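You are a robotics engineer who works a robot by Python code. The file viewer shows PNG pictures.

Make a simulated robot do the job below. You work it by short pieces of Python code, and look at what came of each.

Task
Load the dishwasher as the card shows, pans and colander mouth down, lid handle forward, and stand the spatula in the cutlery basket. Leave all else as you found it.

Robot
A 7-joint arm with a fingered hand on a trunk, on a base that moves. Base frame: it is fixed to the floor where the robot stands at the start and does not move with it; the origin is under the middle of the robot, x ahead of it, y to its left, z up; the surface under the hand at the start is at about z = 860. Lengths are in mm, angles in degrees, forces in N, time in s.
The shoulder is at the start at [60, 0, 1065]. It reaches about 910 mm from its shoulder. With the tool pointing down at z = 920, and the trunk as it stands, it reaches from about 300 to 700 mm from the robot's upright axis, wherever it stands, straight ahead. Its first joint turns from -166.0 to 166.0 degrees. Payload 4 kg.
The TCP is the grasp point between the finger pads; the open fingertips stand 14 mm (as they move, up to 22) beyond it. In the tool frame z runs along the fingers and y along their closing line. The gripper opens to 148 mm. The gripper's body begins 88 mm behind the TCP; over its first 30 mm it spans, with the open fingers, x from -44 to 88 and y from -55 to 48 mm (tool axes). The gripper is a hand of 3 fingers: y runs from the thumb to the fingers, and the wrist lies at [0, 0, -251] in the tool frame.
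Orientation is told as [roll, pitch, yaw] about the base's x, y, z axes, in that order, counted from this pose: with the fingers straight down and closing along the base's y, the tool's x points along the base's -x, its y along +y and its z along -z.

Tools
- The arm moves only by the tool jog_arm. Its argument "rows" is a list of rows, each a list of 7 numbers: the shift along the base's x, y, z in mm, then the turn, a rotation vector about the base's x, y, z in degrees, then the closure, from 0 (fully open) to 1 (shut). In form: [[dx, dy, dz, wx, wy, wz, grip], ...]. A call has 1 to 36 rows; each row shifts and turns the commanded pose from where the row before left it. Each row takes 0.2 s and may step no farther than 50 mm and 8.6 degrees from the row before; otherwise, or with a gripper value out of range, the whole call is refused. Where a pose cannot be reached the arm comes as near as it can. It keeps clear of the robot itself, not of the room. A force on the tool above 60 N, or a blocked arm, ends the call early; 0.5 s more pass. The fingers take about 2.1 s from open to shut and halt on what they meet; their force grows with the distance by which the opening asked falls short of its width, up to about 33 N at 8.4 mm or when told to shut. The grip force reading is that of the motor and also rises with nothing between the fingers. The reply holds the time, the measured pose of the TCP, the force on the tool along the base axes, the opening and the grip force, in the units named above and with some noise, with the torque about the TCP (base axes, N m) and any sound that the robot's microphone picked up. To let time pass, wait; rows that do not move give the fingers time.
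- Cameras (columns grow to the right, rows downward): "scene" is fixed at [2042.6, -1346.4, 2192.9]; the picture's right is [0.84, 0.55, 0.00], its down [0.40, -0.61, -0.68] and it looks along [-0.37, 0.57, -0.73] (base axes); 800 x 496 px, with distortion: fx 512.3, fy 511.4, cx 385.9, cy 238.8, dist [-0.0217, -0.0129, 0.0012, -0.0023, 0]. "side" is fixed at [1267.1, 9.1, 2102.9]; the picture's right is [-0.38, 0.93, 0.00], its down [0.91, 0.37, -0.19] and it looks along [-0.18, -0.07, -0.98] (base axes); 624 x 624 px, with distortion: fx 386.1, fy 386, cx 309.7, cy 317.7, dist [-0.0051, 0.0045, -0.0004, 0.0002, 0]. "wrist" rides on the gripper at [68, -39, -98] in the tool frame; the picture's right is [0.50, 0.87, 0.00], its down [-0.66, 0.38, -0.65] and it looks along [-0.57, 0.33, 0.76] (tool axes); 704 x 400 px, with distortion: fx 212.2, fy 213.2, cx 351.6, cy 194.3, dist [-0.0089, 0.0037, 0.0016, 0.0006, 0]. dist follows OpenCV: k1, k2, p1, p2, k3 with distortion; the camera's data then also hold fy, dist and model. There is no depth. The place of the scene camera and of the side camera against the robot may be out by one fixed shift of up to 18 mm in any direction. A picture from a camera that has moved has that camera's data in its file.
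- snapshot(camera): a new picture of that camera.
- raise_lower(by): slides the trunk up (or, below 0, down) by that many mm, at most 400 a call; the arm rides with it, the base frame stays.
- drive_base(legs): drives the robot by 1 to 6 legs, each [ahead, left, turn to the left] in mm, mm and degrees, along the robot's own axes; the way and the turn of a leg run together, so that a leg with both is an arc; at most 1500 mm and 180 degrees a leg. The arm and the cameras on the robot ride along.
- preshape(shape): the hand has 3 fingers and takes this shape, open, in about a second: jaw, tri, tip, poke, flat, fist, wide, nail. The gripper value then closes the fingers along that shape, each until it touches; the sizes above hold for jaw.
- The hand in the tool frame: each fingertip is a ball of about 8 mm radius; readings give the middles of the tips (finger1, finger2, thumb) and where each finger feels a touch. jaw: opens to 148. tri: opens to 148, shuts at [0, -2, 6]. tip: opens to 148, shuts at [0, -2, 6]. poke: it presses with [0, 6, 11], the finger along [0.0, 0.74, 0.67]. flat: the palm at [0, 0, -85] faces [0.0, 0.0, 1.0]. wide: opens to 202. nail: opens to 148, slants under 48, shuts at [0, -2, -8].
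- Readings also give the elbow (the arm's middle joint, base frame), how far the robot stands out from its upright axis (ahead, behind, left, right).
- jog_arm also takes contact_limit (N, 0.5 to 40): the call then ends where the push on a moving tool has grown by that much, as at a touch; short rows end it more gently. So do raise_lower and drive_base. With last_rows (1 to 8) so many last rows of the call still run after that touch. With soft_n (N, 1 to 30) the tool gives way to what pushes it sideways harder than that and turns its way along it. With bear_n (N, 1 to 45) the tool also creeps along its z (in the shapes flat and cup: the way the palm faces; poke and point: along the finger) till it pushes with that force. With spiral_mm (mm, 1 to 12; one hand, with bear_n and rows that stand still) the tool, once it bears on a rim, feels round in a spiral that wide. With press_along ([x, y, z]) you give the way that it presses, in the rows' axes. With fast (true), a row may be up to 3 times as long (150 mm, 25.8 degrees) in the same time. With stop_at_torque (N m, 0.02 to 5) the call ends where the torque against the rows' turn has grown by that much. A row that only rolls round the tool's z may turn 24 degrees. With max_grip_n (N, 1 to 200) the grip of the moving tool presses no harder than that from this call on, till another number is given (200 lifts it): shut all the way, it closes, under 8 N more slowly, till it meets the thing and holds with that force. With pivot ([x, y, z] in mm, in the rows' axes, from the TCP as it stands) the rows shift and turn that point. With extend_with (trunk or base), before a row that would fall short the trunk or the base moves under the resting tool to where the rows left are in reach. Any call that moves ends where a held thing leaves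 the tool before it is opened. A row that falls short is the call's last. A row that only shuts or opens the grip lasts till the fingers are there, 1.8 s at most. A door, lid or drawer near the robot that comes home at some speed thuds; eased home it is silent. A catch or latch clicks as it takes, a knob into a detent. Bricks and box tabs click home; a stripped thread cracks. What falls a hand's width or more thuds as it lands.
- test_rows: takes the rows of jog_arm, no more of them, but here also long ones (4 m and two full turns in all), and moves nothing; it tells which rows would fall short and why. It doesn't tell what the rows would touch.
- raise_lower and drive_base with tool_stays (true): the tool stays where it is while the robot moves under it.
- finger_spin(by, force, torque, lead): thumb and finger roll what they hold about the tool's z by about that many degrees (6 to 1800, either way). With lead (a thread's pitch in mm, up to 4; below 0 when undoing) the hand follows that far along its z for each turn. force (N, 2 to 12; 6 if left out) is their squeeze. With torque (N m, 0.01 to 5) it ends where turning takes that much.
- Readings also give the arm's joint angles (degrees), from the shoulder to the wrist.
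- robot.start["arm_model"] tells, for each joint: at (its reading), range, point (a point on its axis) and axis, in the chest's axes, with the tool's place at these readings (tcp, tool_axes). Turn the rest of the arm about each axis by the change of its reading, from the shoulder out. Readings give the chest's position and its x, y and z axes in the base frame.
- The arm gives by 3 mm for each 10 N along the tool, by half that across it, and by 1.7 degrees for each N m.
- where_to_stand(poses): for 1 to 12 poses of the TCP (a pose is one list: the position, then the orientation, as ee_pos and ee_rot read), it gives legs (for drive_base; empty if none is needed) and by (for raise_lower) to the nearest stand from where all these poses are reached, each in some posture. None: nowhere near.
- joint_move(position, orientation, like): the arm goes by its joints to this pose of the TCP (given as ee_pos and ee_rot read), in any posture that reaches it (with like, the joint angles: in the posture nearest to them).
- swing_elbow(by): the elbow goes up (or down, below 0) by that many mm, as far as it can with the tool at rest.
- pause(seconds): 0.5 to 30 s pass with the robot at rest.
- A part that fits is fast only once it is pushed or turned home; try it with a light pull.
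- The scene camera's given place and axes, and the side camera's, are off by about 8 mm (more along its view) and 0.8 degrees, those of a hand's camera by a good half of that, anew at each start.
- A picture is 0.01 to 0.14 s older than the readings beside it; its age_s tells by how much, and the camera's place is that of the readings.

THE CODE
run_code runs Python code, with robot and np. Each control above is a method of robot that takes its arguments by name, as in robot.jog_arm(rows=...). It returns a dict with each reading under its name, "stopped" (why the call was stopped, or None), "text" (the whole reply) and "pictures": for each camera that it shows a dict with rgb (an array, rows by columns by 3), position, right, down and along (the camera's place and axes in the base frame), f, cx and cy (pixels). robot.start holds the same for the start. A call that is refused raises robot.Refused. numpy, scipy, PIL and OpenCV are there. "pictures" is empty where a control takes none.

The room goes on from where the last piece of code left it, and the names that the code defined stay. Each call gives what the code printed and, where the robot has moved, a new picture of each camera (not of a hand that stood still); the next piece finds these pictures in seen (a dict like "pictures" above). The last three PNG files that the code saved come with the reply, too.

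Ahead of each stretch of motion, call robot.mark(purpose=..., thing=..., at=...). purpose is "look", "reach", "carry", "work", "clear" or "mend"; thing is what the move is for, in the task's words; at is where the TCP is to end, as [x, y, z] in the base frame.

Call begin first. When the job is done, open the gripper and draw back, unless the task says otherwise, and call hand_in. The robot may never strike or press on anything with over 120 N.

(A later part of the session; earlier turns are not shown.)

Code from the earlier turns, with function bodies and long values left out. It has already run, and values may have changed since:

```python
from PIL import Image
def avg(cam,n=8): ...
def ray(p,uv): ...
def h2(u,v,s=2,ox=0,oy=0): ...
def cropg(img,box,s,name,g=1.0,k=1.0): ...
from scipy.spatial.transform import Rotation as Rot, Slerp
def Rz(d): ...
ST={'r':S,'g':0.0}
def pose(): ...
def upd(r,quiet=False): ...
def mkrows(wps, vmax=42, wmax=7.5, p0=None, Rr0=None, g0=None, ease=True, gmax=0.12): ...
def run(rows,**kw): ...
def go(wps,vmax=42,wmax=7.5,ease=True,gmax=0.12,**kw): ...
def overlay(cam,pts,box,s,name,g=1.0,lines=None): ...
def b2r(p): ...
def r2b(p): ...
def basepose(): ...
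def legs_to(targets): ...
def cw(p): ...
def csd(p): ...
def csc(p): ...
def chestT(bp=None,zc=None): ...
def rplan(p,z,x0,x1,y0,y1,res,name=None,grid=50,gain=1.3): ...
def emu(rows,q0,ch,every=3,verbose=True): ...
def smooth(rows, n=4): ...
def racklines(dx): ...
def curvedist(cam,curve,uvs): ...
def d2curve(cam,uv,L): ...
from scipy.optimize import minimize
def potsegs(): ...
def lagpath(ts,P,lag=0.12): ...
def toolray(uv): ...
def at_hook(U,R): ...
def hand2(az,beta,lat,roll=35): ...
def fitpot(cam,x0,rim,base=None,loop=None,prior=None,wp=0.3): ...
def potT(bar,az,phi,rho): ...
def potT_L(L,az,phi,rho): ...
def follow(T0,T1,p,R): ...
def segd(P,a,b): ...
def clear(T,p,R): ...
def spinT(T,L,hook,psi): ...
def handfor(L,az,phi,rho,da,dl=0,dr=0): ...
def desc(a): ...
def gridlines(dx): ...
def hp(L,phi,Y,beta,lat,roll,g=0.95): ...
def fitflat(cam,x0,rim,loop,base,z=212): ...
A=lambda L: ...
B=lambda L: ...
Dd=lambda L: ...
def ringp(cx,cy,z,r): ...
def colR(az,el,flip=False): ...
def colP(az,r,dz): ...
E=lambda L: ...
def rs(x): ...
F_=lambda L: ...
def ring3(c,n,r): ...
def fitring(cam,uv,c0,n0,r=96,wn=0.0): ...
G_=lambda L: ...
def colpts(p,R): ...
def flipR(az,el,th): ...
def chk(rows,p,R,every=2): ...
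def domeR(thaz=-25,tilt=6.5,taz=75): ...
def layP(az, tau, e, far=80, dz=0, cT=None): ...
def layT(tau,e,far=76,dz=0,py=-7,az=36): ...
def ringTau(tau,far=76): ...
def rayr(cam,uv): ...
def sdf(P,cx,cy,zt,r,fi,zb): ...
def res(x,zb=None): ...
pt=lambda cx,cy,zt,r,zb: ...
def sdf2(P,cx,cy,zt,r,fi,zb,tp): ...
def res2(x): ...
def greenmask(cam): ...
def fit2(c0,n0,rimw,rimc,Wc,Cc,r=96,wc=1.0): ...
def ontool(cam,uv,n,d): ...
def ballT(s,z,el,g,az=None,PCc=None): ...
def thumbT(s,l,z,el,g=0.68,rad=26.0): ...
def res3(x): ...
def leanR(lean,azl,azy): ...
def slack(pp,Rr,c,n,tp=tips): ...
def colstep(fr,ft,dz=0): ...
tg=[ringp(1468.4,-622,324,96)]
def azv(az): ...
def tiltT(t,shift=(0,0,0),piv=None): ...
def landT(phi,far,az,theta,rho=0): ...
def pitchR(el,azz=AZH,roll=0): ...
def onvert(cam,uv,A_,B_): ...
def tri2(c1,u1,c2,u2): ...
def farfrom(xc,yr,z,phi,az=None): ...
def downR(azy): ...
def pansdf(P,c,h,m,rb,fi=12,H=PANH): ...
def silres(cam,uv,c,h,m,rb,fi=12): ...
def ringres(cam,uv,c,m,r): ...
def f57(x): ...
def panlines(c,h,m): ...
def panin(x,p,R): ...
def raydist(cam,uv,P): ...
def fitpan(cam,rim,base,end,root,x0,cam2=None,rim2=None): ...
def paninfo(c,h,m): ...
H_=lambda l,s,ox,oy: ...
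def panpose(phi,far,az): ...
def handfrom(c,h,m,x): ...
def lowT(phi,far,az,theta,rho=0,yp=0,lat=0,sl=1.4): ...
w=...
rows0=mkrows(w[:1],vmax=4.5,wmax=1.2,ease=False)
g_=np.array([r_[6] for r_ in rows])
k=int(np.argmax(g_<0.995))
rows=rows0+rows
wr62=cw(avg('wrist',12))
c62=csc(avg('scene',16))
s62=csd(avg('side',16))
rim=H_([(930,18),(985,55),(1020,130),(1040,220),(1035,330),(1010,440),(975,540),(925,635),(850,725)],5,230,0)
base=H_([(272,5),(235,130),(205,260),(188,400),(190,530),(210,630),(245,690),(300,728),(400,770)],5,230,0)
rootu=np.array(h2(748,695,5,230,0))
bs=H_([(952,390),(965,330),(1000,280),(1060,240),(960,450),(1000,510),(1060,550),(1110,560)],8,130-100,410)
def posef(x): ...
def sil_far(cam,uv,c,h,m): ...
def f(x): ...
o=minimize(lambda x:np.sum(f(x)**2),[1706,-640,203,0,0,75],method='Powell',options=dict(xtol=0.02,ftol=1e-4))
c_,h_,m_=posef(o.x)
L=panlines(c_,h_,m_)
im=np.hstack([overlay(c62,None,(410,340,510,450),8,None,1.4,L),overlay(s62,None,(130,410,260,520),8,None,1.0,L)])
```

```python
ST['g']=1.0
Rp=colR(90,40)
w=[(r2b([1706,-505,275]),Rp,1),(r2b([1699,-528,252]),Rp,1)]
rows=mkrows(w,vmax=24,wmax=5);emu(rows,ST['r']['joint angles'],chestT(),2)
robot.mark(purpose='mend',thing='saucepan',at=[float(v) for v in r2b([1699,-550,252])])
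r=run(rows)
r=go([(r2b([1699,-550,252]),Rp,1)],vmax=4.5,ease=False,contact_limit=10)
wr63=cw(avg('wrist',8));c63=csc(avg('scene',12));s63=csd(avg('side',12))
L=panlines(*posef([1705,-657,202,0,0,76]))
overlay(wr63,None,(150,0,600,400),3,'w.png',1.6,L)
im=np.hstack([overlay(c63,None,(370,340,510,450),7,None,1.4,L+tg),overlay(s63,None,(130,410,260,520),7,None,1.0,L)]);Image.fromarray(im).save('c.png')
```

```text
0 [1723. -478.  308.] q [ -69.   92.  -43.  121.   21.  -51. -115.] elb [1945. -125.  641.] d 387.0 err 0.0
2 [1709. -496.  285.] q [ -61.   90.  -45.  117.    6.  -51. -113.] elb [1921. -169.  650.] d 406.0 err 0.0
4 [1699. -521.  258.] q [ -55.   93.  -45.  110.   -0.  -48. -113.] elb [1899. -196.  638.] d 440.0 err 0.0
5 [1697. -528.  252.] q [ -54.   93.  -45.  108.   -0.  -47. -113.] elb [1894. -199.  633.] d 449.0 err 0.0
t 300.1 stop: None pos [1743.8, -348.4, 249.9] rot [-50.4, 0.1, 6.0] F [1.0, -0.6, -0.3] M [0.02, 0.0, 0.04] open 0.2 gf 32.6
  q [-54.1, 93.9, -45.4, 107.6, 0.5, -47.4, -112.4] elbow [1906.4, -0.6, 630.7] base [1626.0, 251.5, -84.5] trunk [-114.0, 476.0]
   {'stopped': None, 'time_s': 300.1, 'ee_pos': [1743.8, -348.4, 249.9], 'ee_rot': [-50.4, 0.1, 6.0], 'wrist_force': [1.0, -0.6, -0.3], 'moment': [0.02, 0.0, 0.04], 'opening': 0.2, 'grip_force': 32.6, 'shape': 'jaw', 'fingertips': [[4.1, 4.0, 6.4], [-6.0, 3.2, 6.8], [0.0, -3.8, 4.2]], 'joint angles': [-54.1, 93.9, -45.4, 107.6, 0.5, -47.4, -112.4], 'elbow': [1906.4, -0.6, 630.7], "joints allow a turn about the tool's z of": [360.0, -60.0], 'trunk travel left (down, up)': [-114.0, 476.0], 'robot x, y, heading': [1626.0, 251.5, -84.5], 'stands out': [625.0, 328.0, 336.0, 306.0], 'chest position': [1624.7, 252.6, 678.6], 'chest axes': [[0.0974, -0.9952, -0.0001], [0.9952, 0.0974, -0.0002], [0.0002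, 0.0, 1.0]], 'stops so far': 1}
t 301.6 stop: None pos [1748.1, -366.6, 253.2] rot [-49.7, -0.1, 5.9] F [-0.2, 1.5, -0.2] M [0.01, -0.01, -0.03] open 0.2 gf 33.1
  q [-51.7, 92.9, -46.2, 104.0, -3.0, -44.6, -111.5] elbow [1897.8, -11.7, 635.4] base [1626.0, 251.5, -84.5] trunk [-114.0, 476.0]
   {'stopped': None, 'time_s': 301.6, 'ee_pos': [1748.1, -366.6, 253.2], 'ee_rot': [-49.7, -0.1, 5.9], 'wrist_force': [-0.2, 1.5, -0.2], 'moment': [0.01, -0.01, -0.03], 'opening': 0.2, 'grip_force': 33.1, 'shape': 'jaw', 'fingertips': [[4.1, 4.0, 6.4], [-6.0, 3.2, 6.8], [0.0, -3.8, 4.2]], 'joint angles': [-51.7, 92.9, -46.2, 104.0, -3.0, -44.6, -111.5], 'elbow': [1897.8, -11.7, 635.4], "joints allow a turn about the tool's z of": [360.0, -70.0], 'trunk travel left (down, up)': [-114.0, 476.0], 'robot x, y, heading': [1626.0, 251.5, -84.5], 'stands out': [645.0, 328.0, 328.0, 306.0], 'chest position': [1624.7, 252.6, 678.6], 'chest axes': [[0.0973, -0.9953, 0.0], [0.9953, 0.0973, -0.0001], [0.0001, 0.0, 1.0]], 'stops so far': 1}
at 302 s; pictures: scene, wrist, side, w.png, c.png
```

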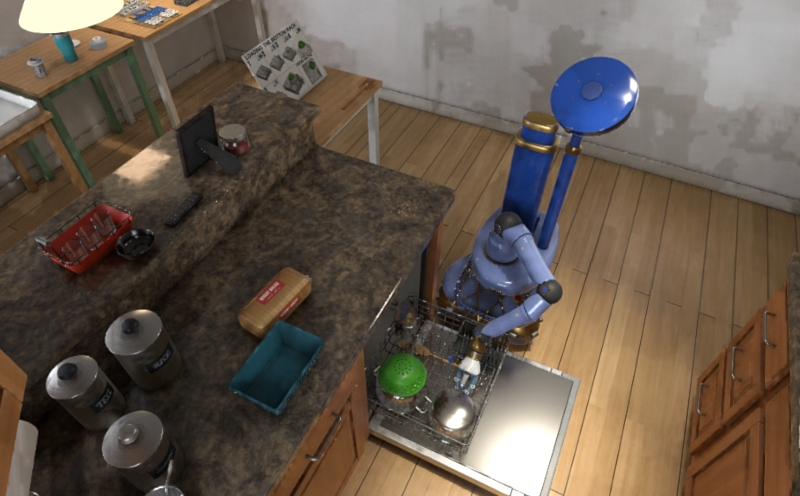

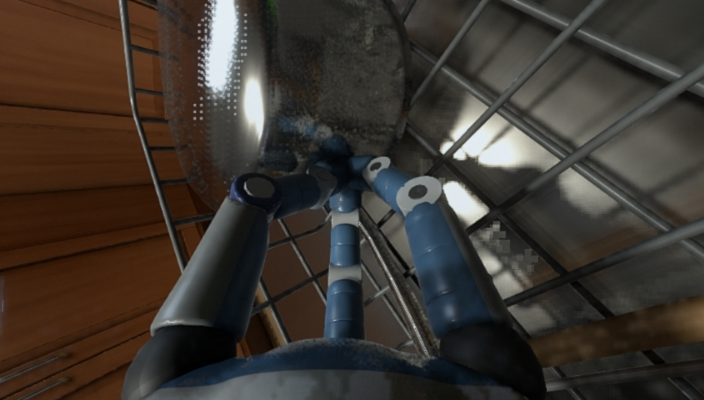

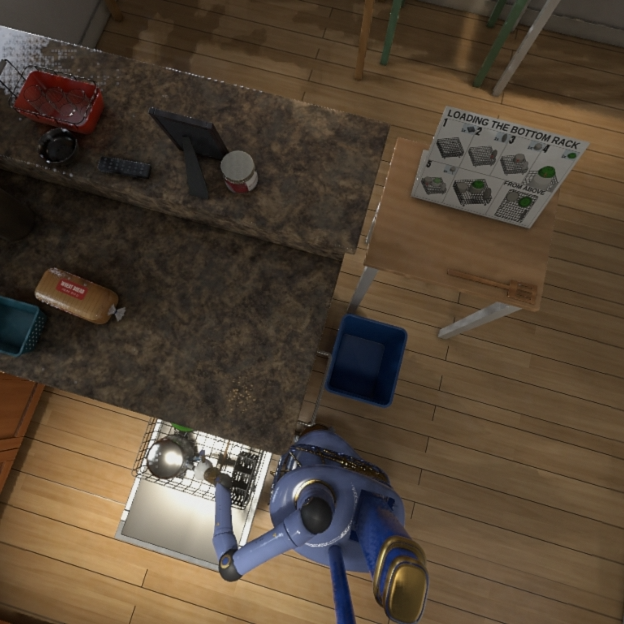

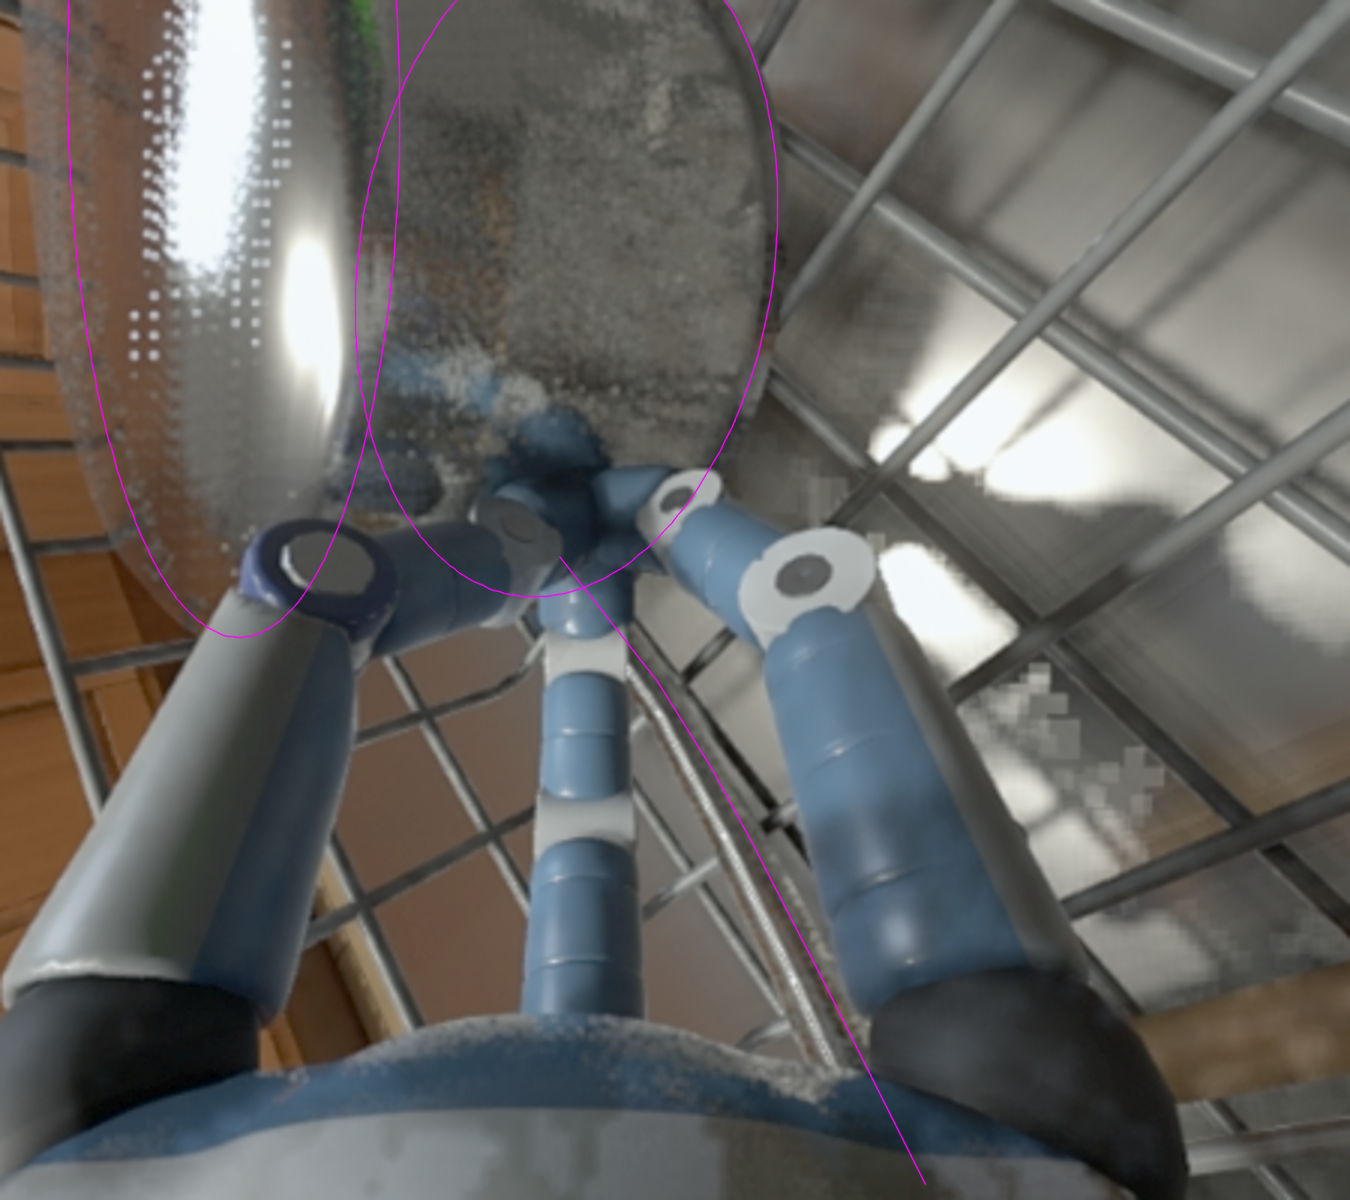

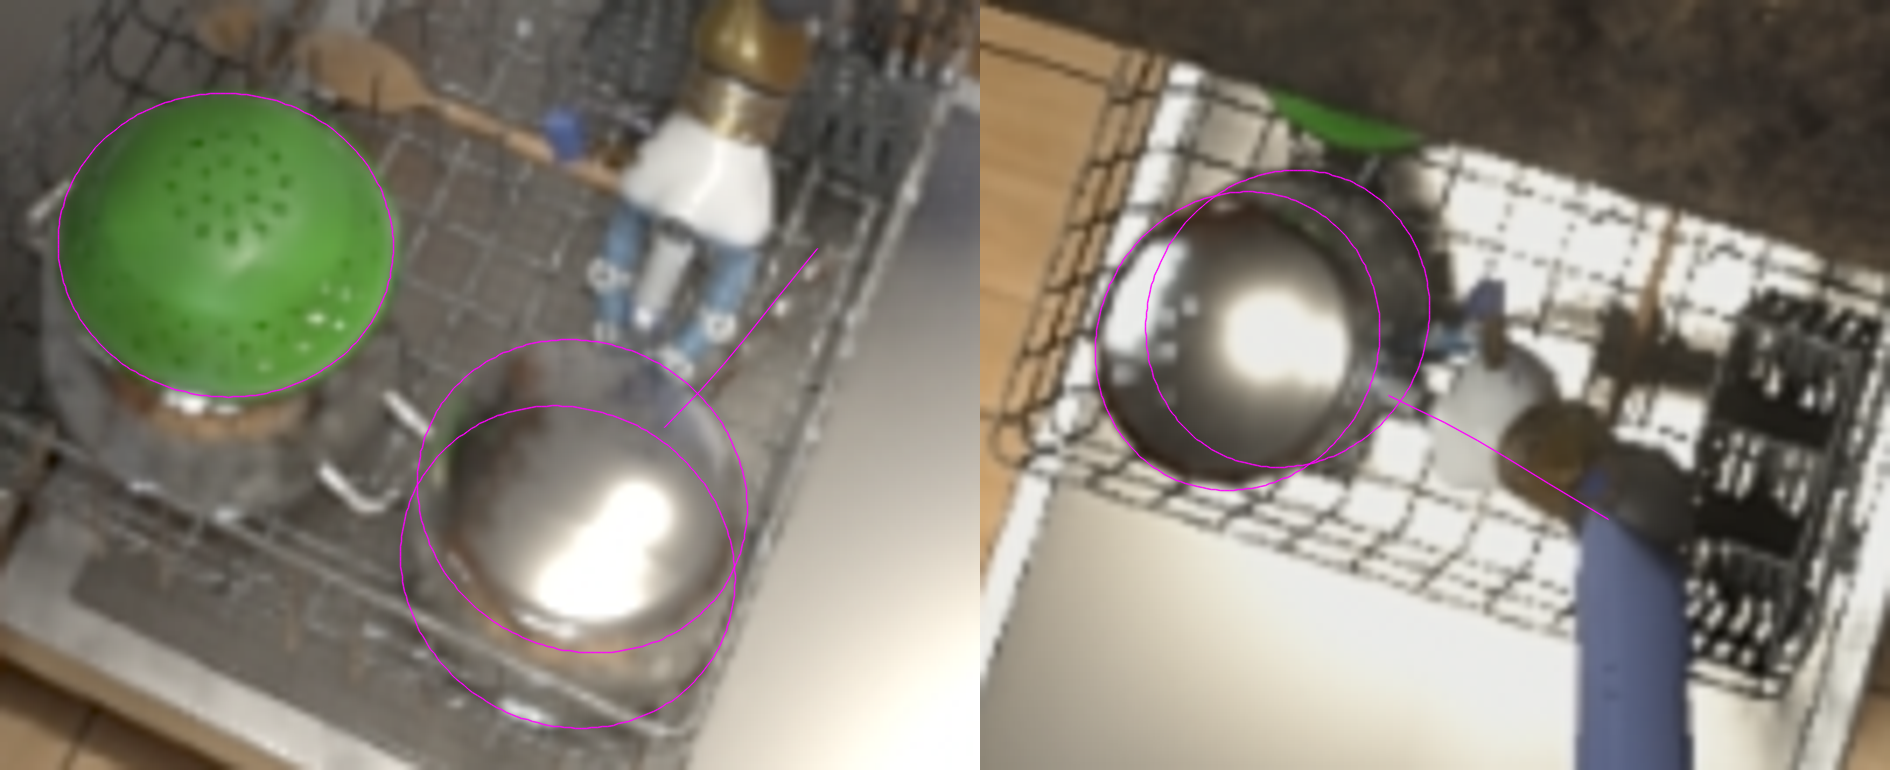

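```python
im=rplan(s63,860,600,850,150,600,0.4,'s.png',50,1.4)
im=rplan(s63,0,700,2200,-400,1100,1.5,'s2.png',100,1.5)
wW=[(r2b([1699,-525,268]),colR(90,42),0.97),(r2b([1690,-500,400]),leanR(30,90,70),0.9),(r2b([1665,-465,620]),leanR(6,90,5),0.8),(r2b([1640,-440,790]),downR(-60),0.7)]
rowsW=mkrows(wW,vmax=40,wmax=8.0);print(len(rowsW));q=emu(rowsW,ST['r']['joint angles'],chestT(),3)
print(robot.test_rows(rows=rowsW)['text'])
```

```text
22
0 [1698. -529.  264.] q [ -53.   90.  -46.  109.   -5.  -46. -111.] elb [1893. -203.  651.] d 443.0 err 0.0
3 [1690. -504.  372.] q [-42.  57. -40. 118. -40. -27. -94.] elb [1820. -217.  841.] d 401.0 err 0.0
6 [1682. -490.  465.] q [  7.  33.  18. 116. -60.  17. -79.] elb [1625. -190.  943.] d 413.0 err 0.0
9 [1673. -477.  544.] q [ 20.  27.  33. 108. -33.  39. -86.] elb [1596. -156.  964.] d 449.0 err 0.0
12 [1664. -466.  616.] q [ 23.  24.  35.  96. -18.  58. -80.] elb [1593. -139.  973.] d 496.0 err 0.0
15 [1655. -456.  683.] q [ 22.  20.  32.  88. -12.  71. -62.] elb [1604. -122.  984.] d 526.0 err 0.0
18 [1646. -447.  745.] q [ 19.  19.  28.  78. -10.  84. -41.] elb [1611. -116.  987.] d 559.0 err 0.0
21 [1638. -440.  790.] q [ 17.  20.  25.  68.  -8.  94. -24.] elb [1613. -121.  985.] d 587.0 err 0.0
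every row is in reach
fingertips at the last pose, as now bent (base frame): [[1682.0, -269.0, 783.0], [1673.0, -274.0, 782.0], [1674.0, -265.0, 785.0]]
at 302 s; pictures: scene, wrist, side, s.png, s2.png
```

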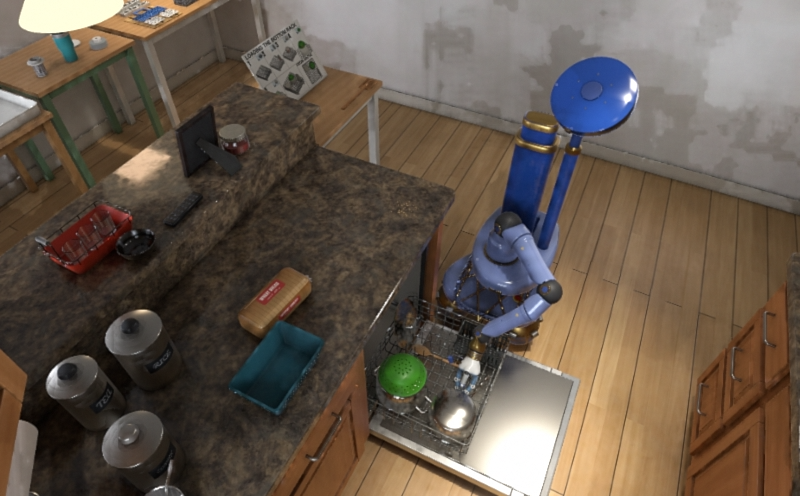

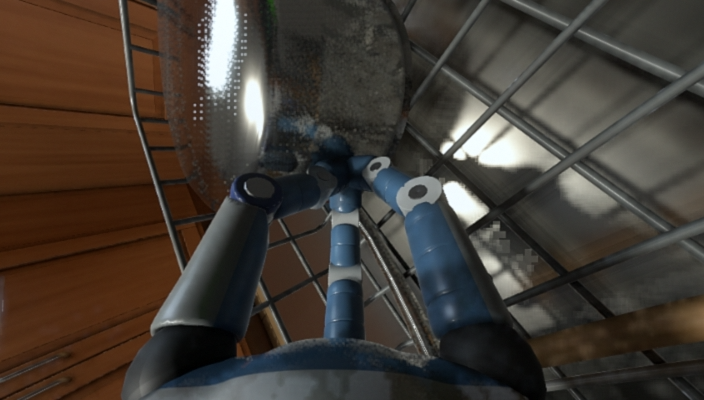

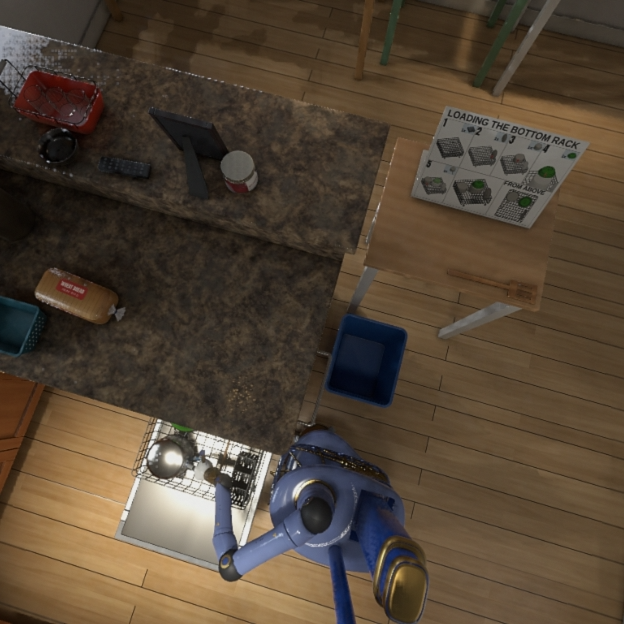

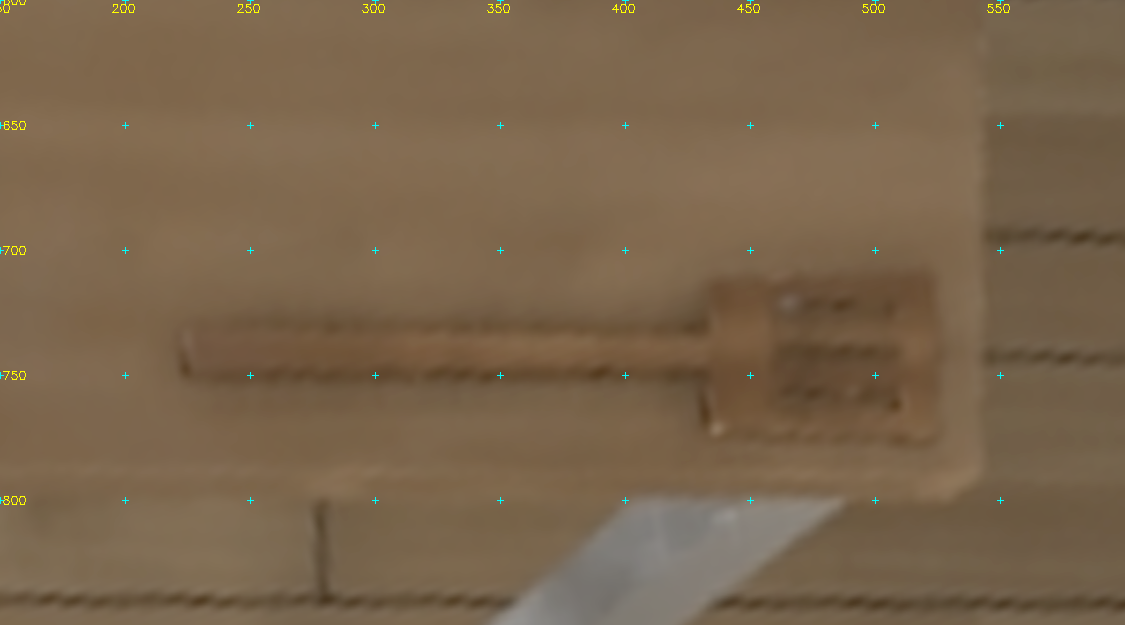

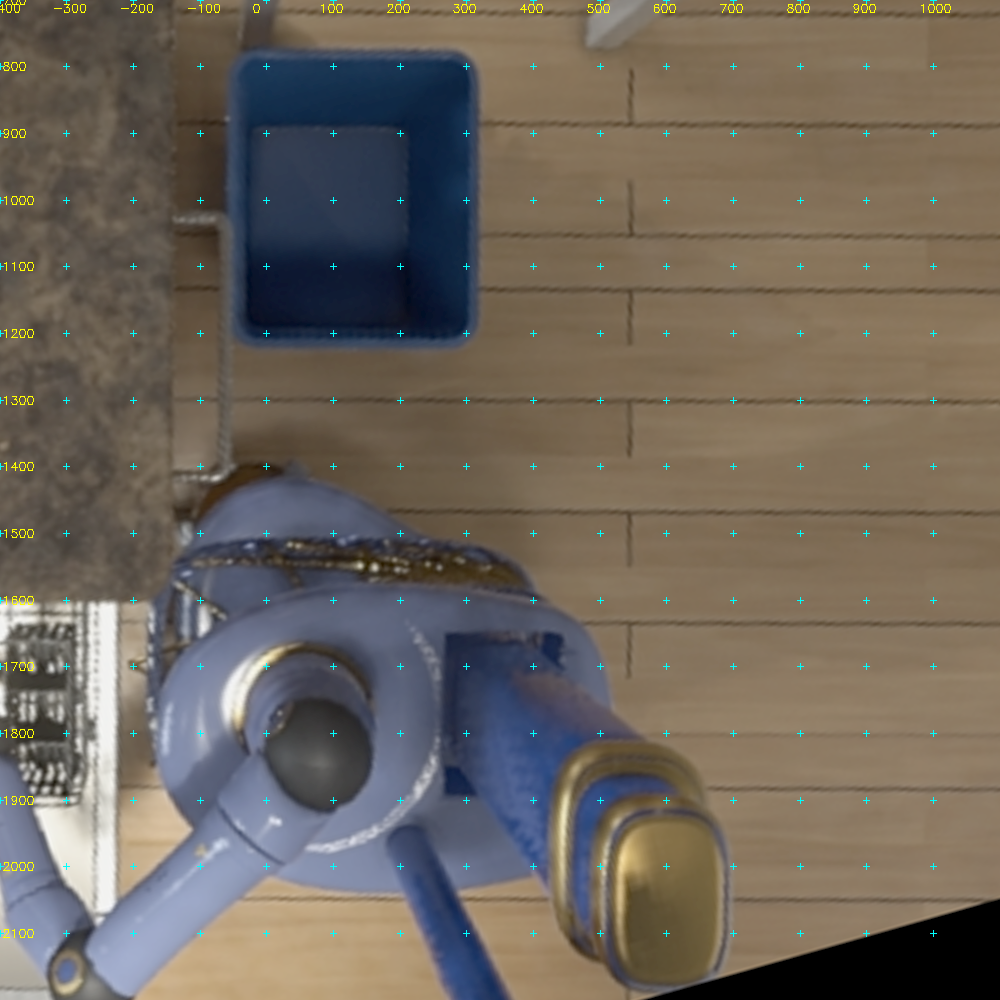

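```python
robot.mark(purpose='clear',thing='saucepan',at=[float(v) for v in wW[-1][0]])
r=run(rowsW)
c64=csc(avg('scene',12));s64=csd(avg('side',12));wr64=cw(avg('wrist',6))
if not r['stopped']:
    robot.mark(purpose='reach',thing='spatula',at=[float(v) for v in r2b([740,340,865])])
    upd(robot.raise_lower(by=200),quiet=True)
    legs=legs_to([[1600,430,-104],[1470,600,-130],[1240,635,-148]]);print(legs)
    r=robot.drive_base(legs=legs);upd(r);print(basepose(),b2r(pose()[0]))
L=panlines(*posef([1705,-657,202,0,0,75]))
im=np.hstack([overlay(c64,None,(360,290,520,460),5,None,1.4,L+tg),overlay(s64,None,(130,400,280,520),850/120,None,1.0,L)[:850]]);Image.fromarray(im).save('c.png')
cropg(wr64['rgb'],(0,0,704,400),2,'w.png',1.4)
```

```text
t 306.6 stop: None pos [1676.8, -268.3, 789.4] rot [-0.1, -0.1, -144.1] F [-0.2, -0.3, 0.4] M [0.0, 0.03, 0.0] open 43.5 gf 0.1
  q [14.5, 19.6, 21.2, 68.0, -7.0, 93.7, -25.2] elbow [1624.4, 47.8, 986.2] base [1626.0, 251.5, -84.5] trunk [-114.0, 476.0]
   {'stopped': None, 'time_s': 306.6, 'ee_pos': [1676.8, -268.3, 789.4], 'ee_rot': [-0.1, -0.1, -144.1], 'wrist_force': [-0.2, -0.3, 0.4], 'moment': [0.0, 0.03, 0.0], 'opening': 43.5, 'grip_force': 0.1, 'shape': 'jaw', 'fingertips': [[25.8, 15.3, 5.8], [-25.9, 15.8, 5.9], [-0.8, -30.2, 5.8]], 'joint angles': [14.5, 19.6, 21.2, 68.0, -7.0, 93.7, -25.2], 'elbow': [1624.4, 47.8, 986.2], "joints allow a turn about the tool's z of": [210.0, -180.0], 'trunk travel left (down, up)': [-114.0, 476.0], 'robot x, y, heading': [1626.0, 251.5, -84.5], 'stands out': [587.0, 328.0, 312.0, 306.0], 'chest position': [1624.7, 252.6, 678.7], 'chest axes': [[0.0974, -0.9952, -0.0001], [0.9952, 0.0974, -0.0001], [0.0001, -0.0001, 1.0]], 'stops so far': 1}
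[[np.float64(-341.6), np.float64(-85.9), np.float64(-13.59)], [np.float64(-93.3), np.float64(-194.7), np.float64(-26.0)], [np.float64(151.2), np.float64(-178.0), np.float64(-18.0)]]
t 314.7 stop: None pos [760.2, 444.8, 991.1] rot [0.0, 0.0, 158.2] F [1.1, 0.0, 0.5] M [0.03, 0.03, 0.0] open 43.7 gf 0.1
  q [14.6, 19.6, 21.4, 67.7, -7.0, 94.0, -25.3] elbow [993.0, 661.2, 1184.1] base [1170.8, 766.4, -142.2] trunk [-312.0, 278.0]
   {'stopped': None, 'time_s': 314.7, 'ee_pos': [760.2, 444.8, 991.1], 'ee_rot': [0.0, 0.0, 158.2], 'wrist_force': [1.1, 0.0, 0.5], 'moment': [0.03, 0.03, 0.0], 'opening': 43.7, 'grip_force': 0.1, 'shape': 'jaw', 'fingertips': [[25.8, 15.3, 5.8], [-25.9, 15.8, 5.9], [-0.8, -30.2, 5.8]], 'joint angles': [14.6, 19.6, 21.4, 67.7, -7.0, 94.0, -25.3], 'elbow': [993.0, 661.2, 1184.1], 'trunk travel left (down, up)': [-312.0, 278.0], 'robot x, y, heading': [1170.8, 766.4, -142.2], 'stands out': [586.0, 329.0, 312.0, 273.0], 'chest position': [1171.9, 766.8, 876.9], 'chest axes': [[-0.7903, -0.6127, 0.0002], [0.6127, -0.7903, -0.0005], [0.0004, -0.0003, 1.0]], 'stops so far': 1}
[1245.63263482  640.10248327 -148.21446555] [802.52980532 362.90080128 991.1       ]
at 315 s; pictures: scene, wrist, side, c.png, w.png
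```

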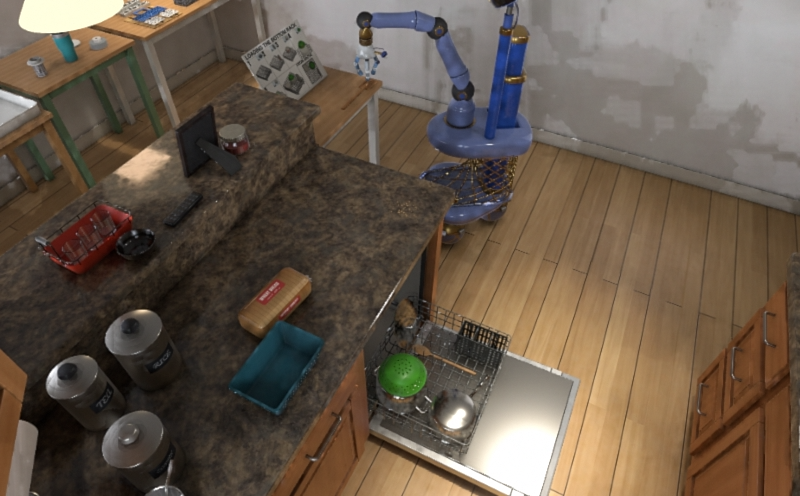

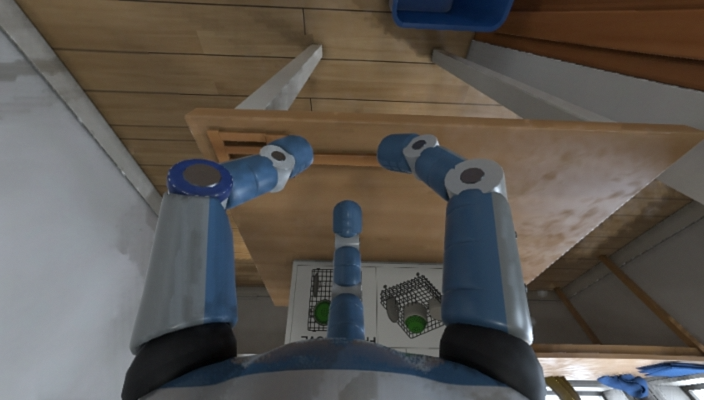

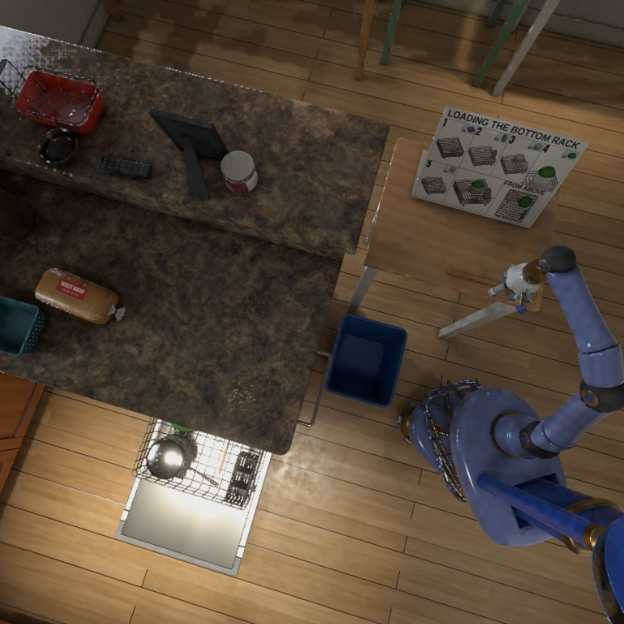

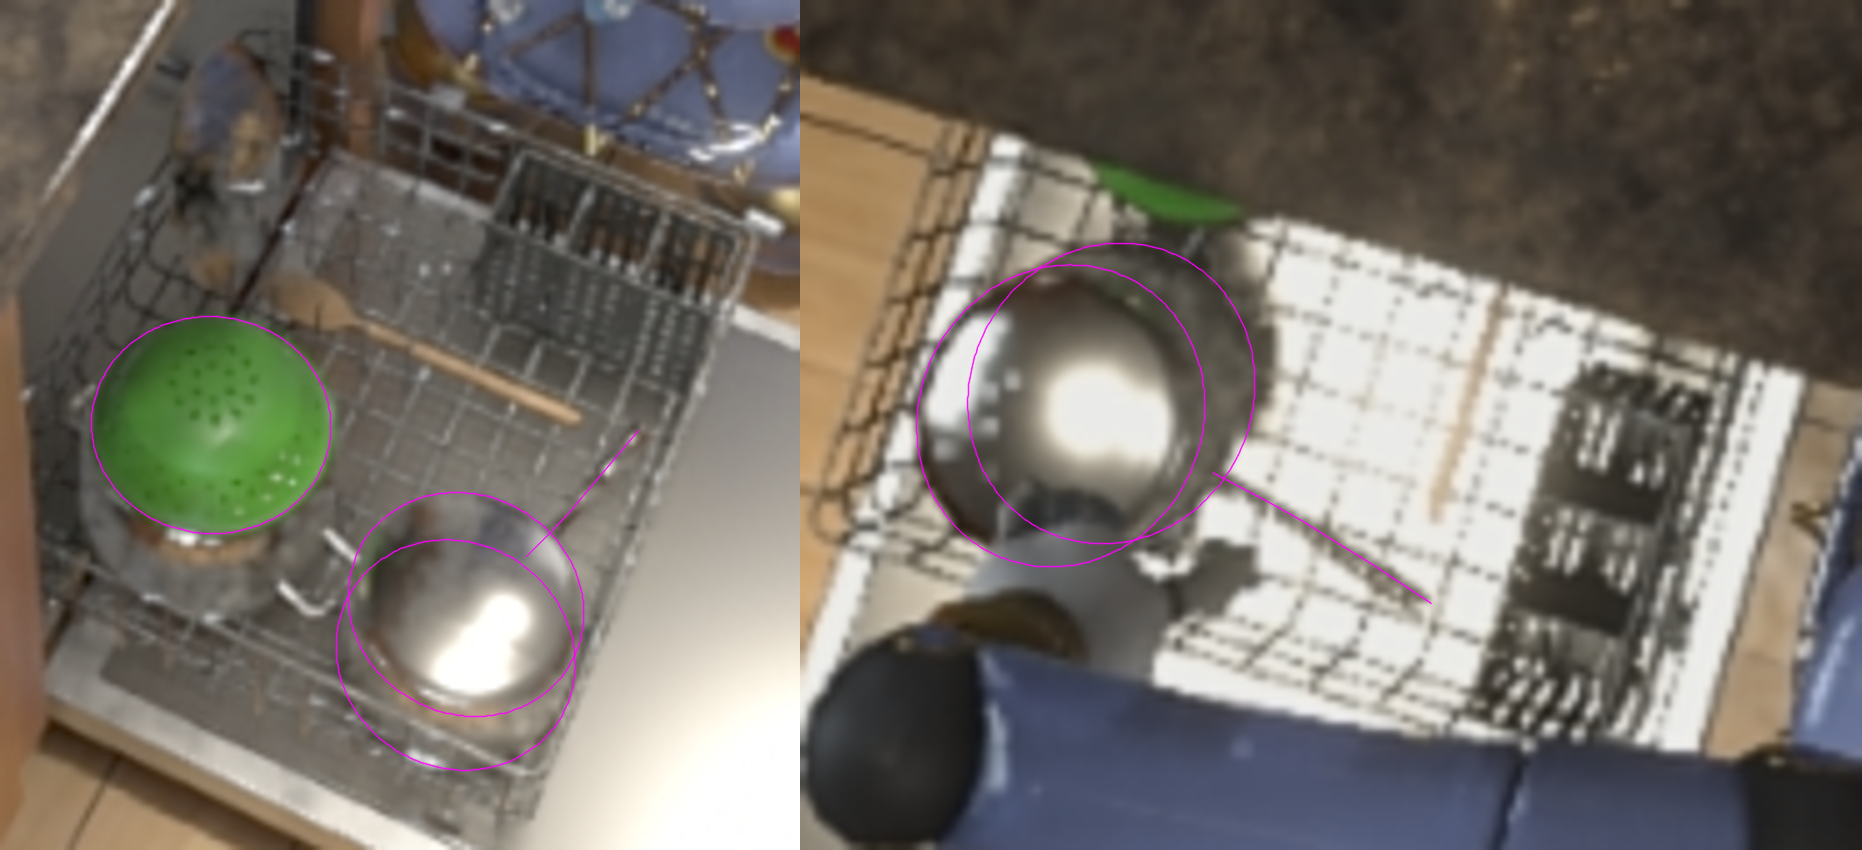

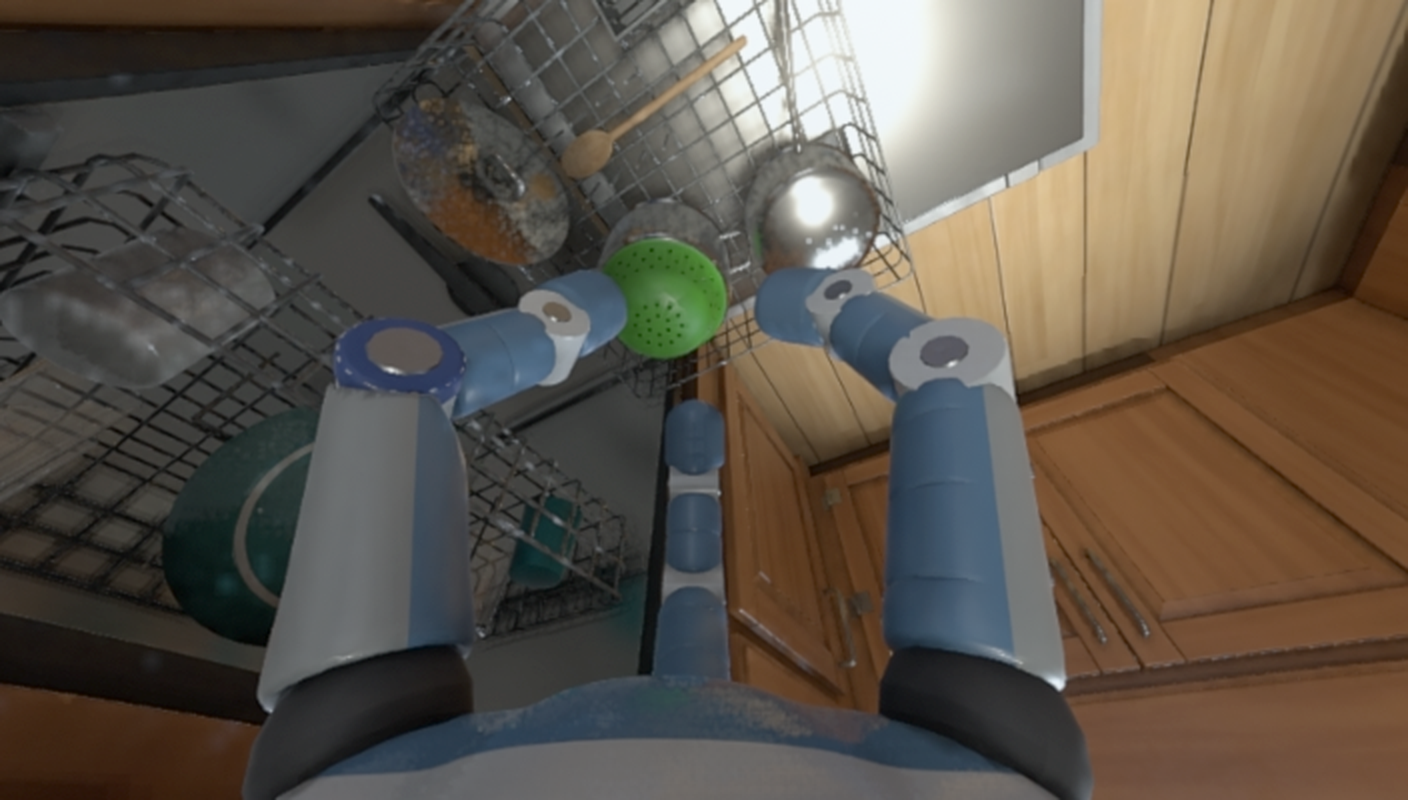

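```python
wr65=cw(avg('wrist',16));s65=csd(avg('side',16));c65=csc(avg('scene',16))
cropg(wr65['rgb'],(180,90,500,200),5,'w.png',1.2)
im=Image.fromarray(wr65['rgb']).crop((280,250,460,360)).resize((1260,770),Image.BICUBIC).rotate(180);im.save('w2.png')
cropg(s65['rgb'],(400,95,600,240),7,'s.png',1.1)
```

```text
at 315 s; pictures: w.png, w2.png, s.png
```

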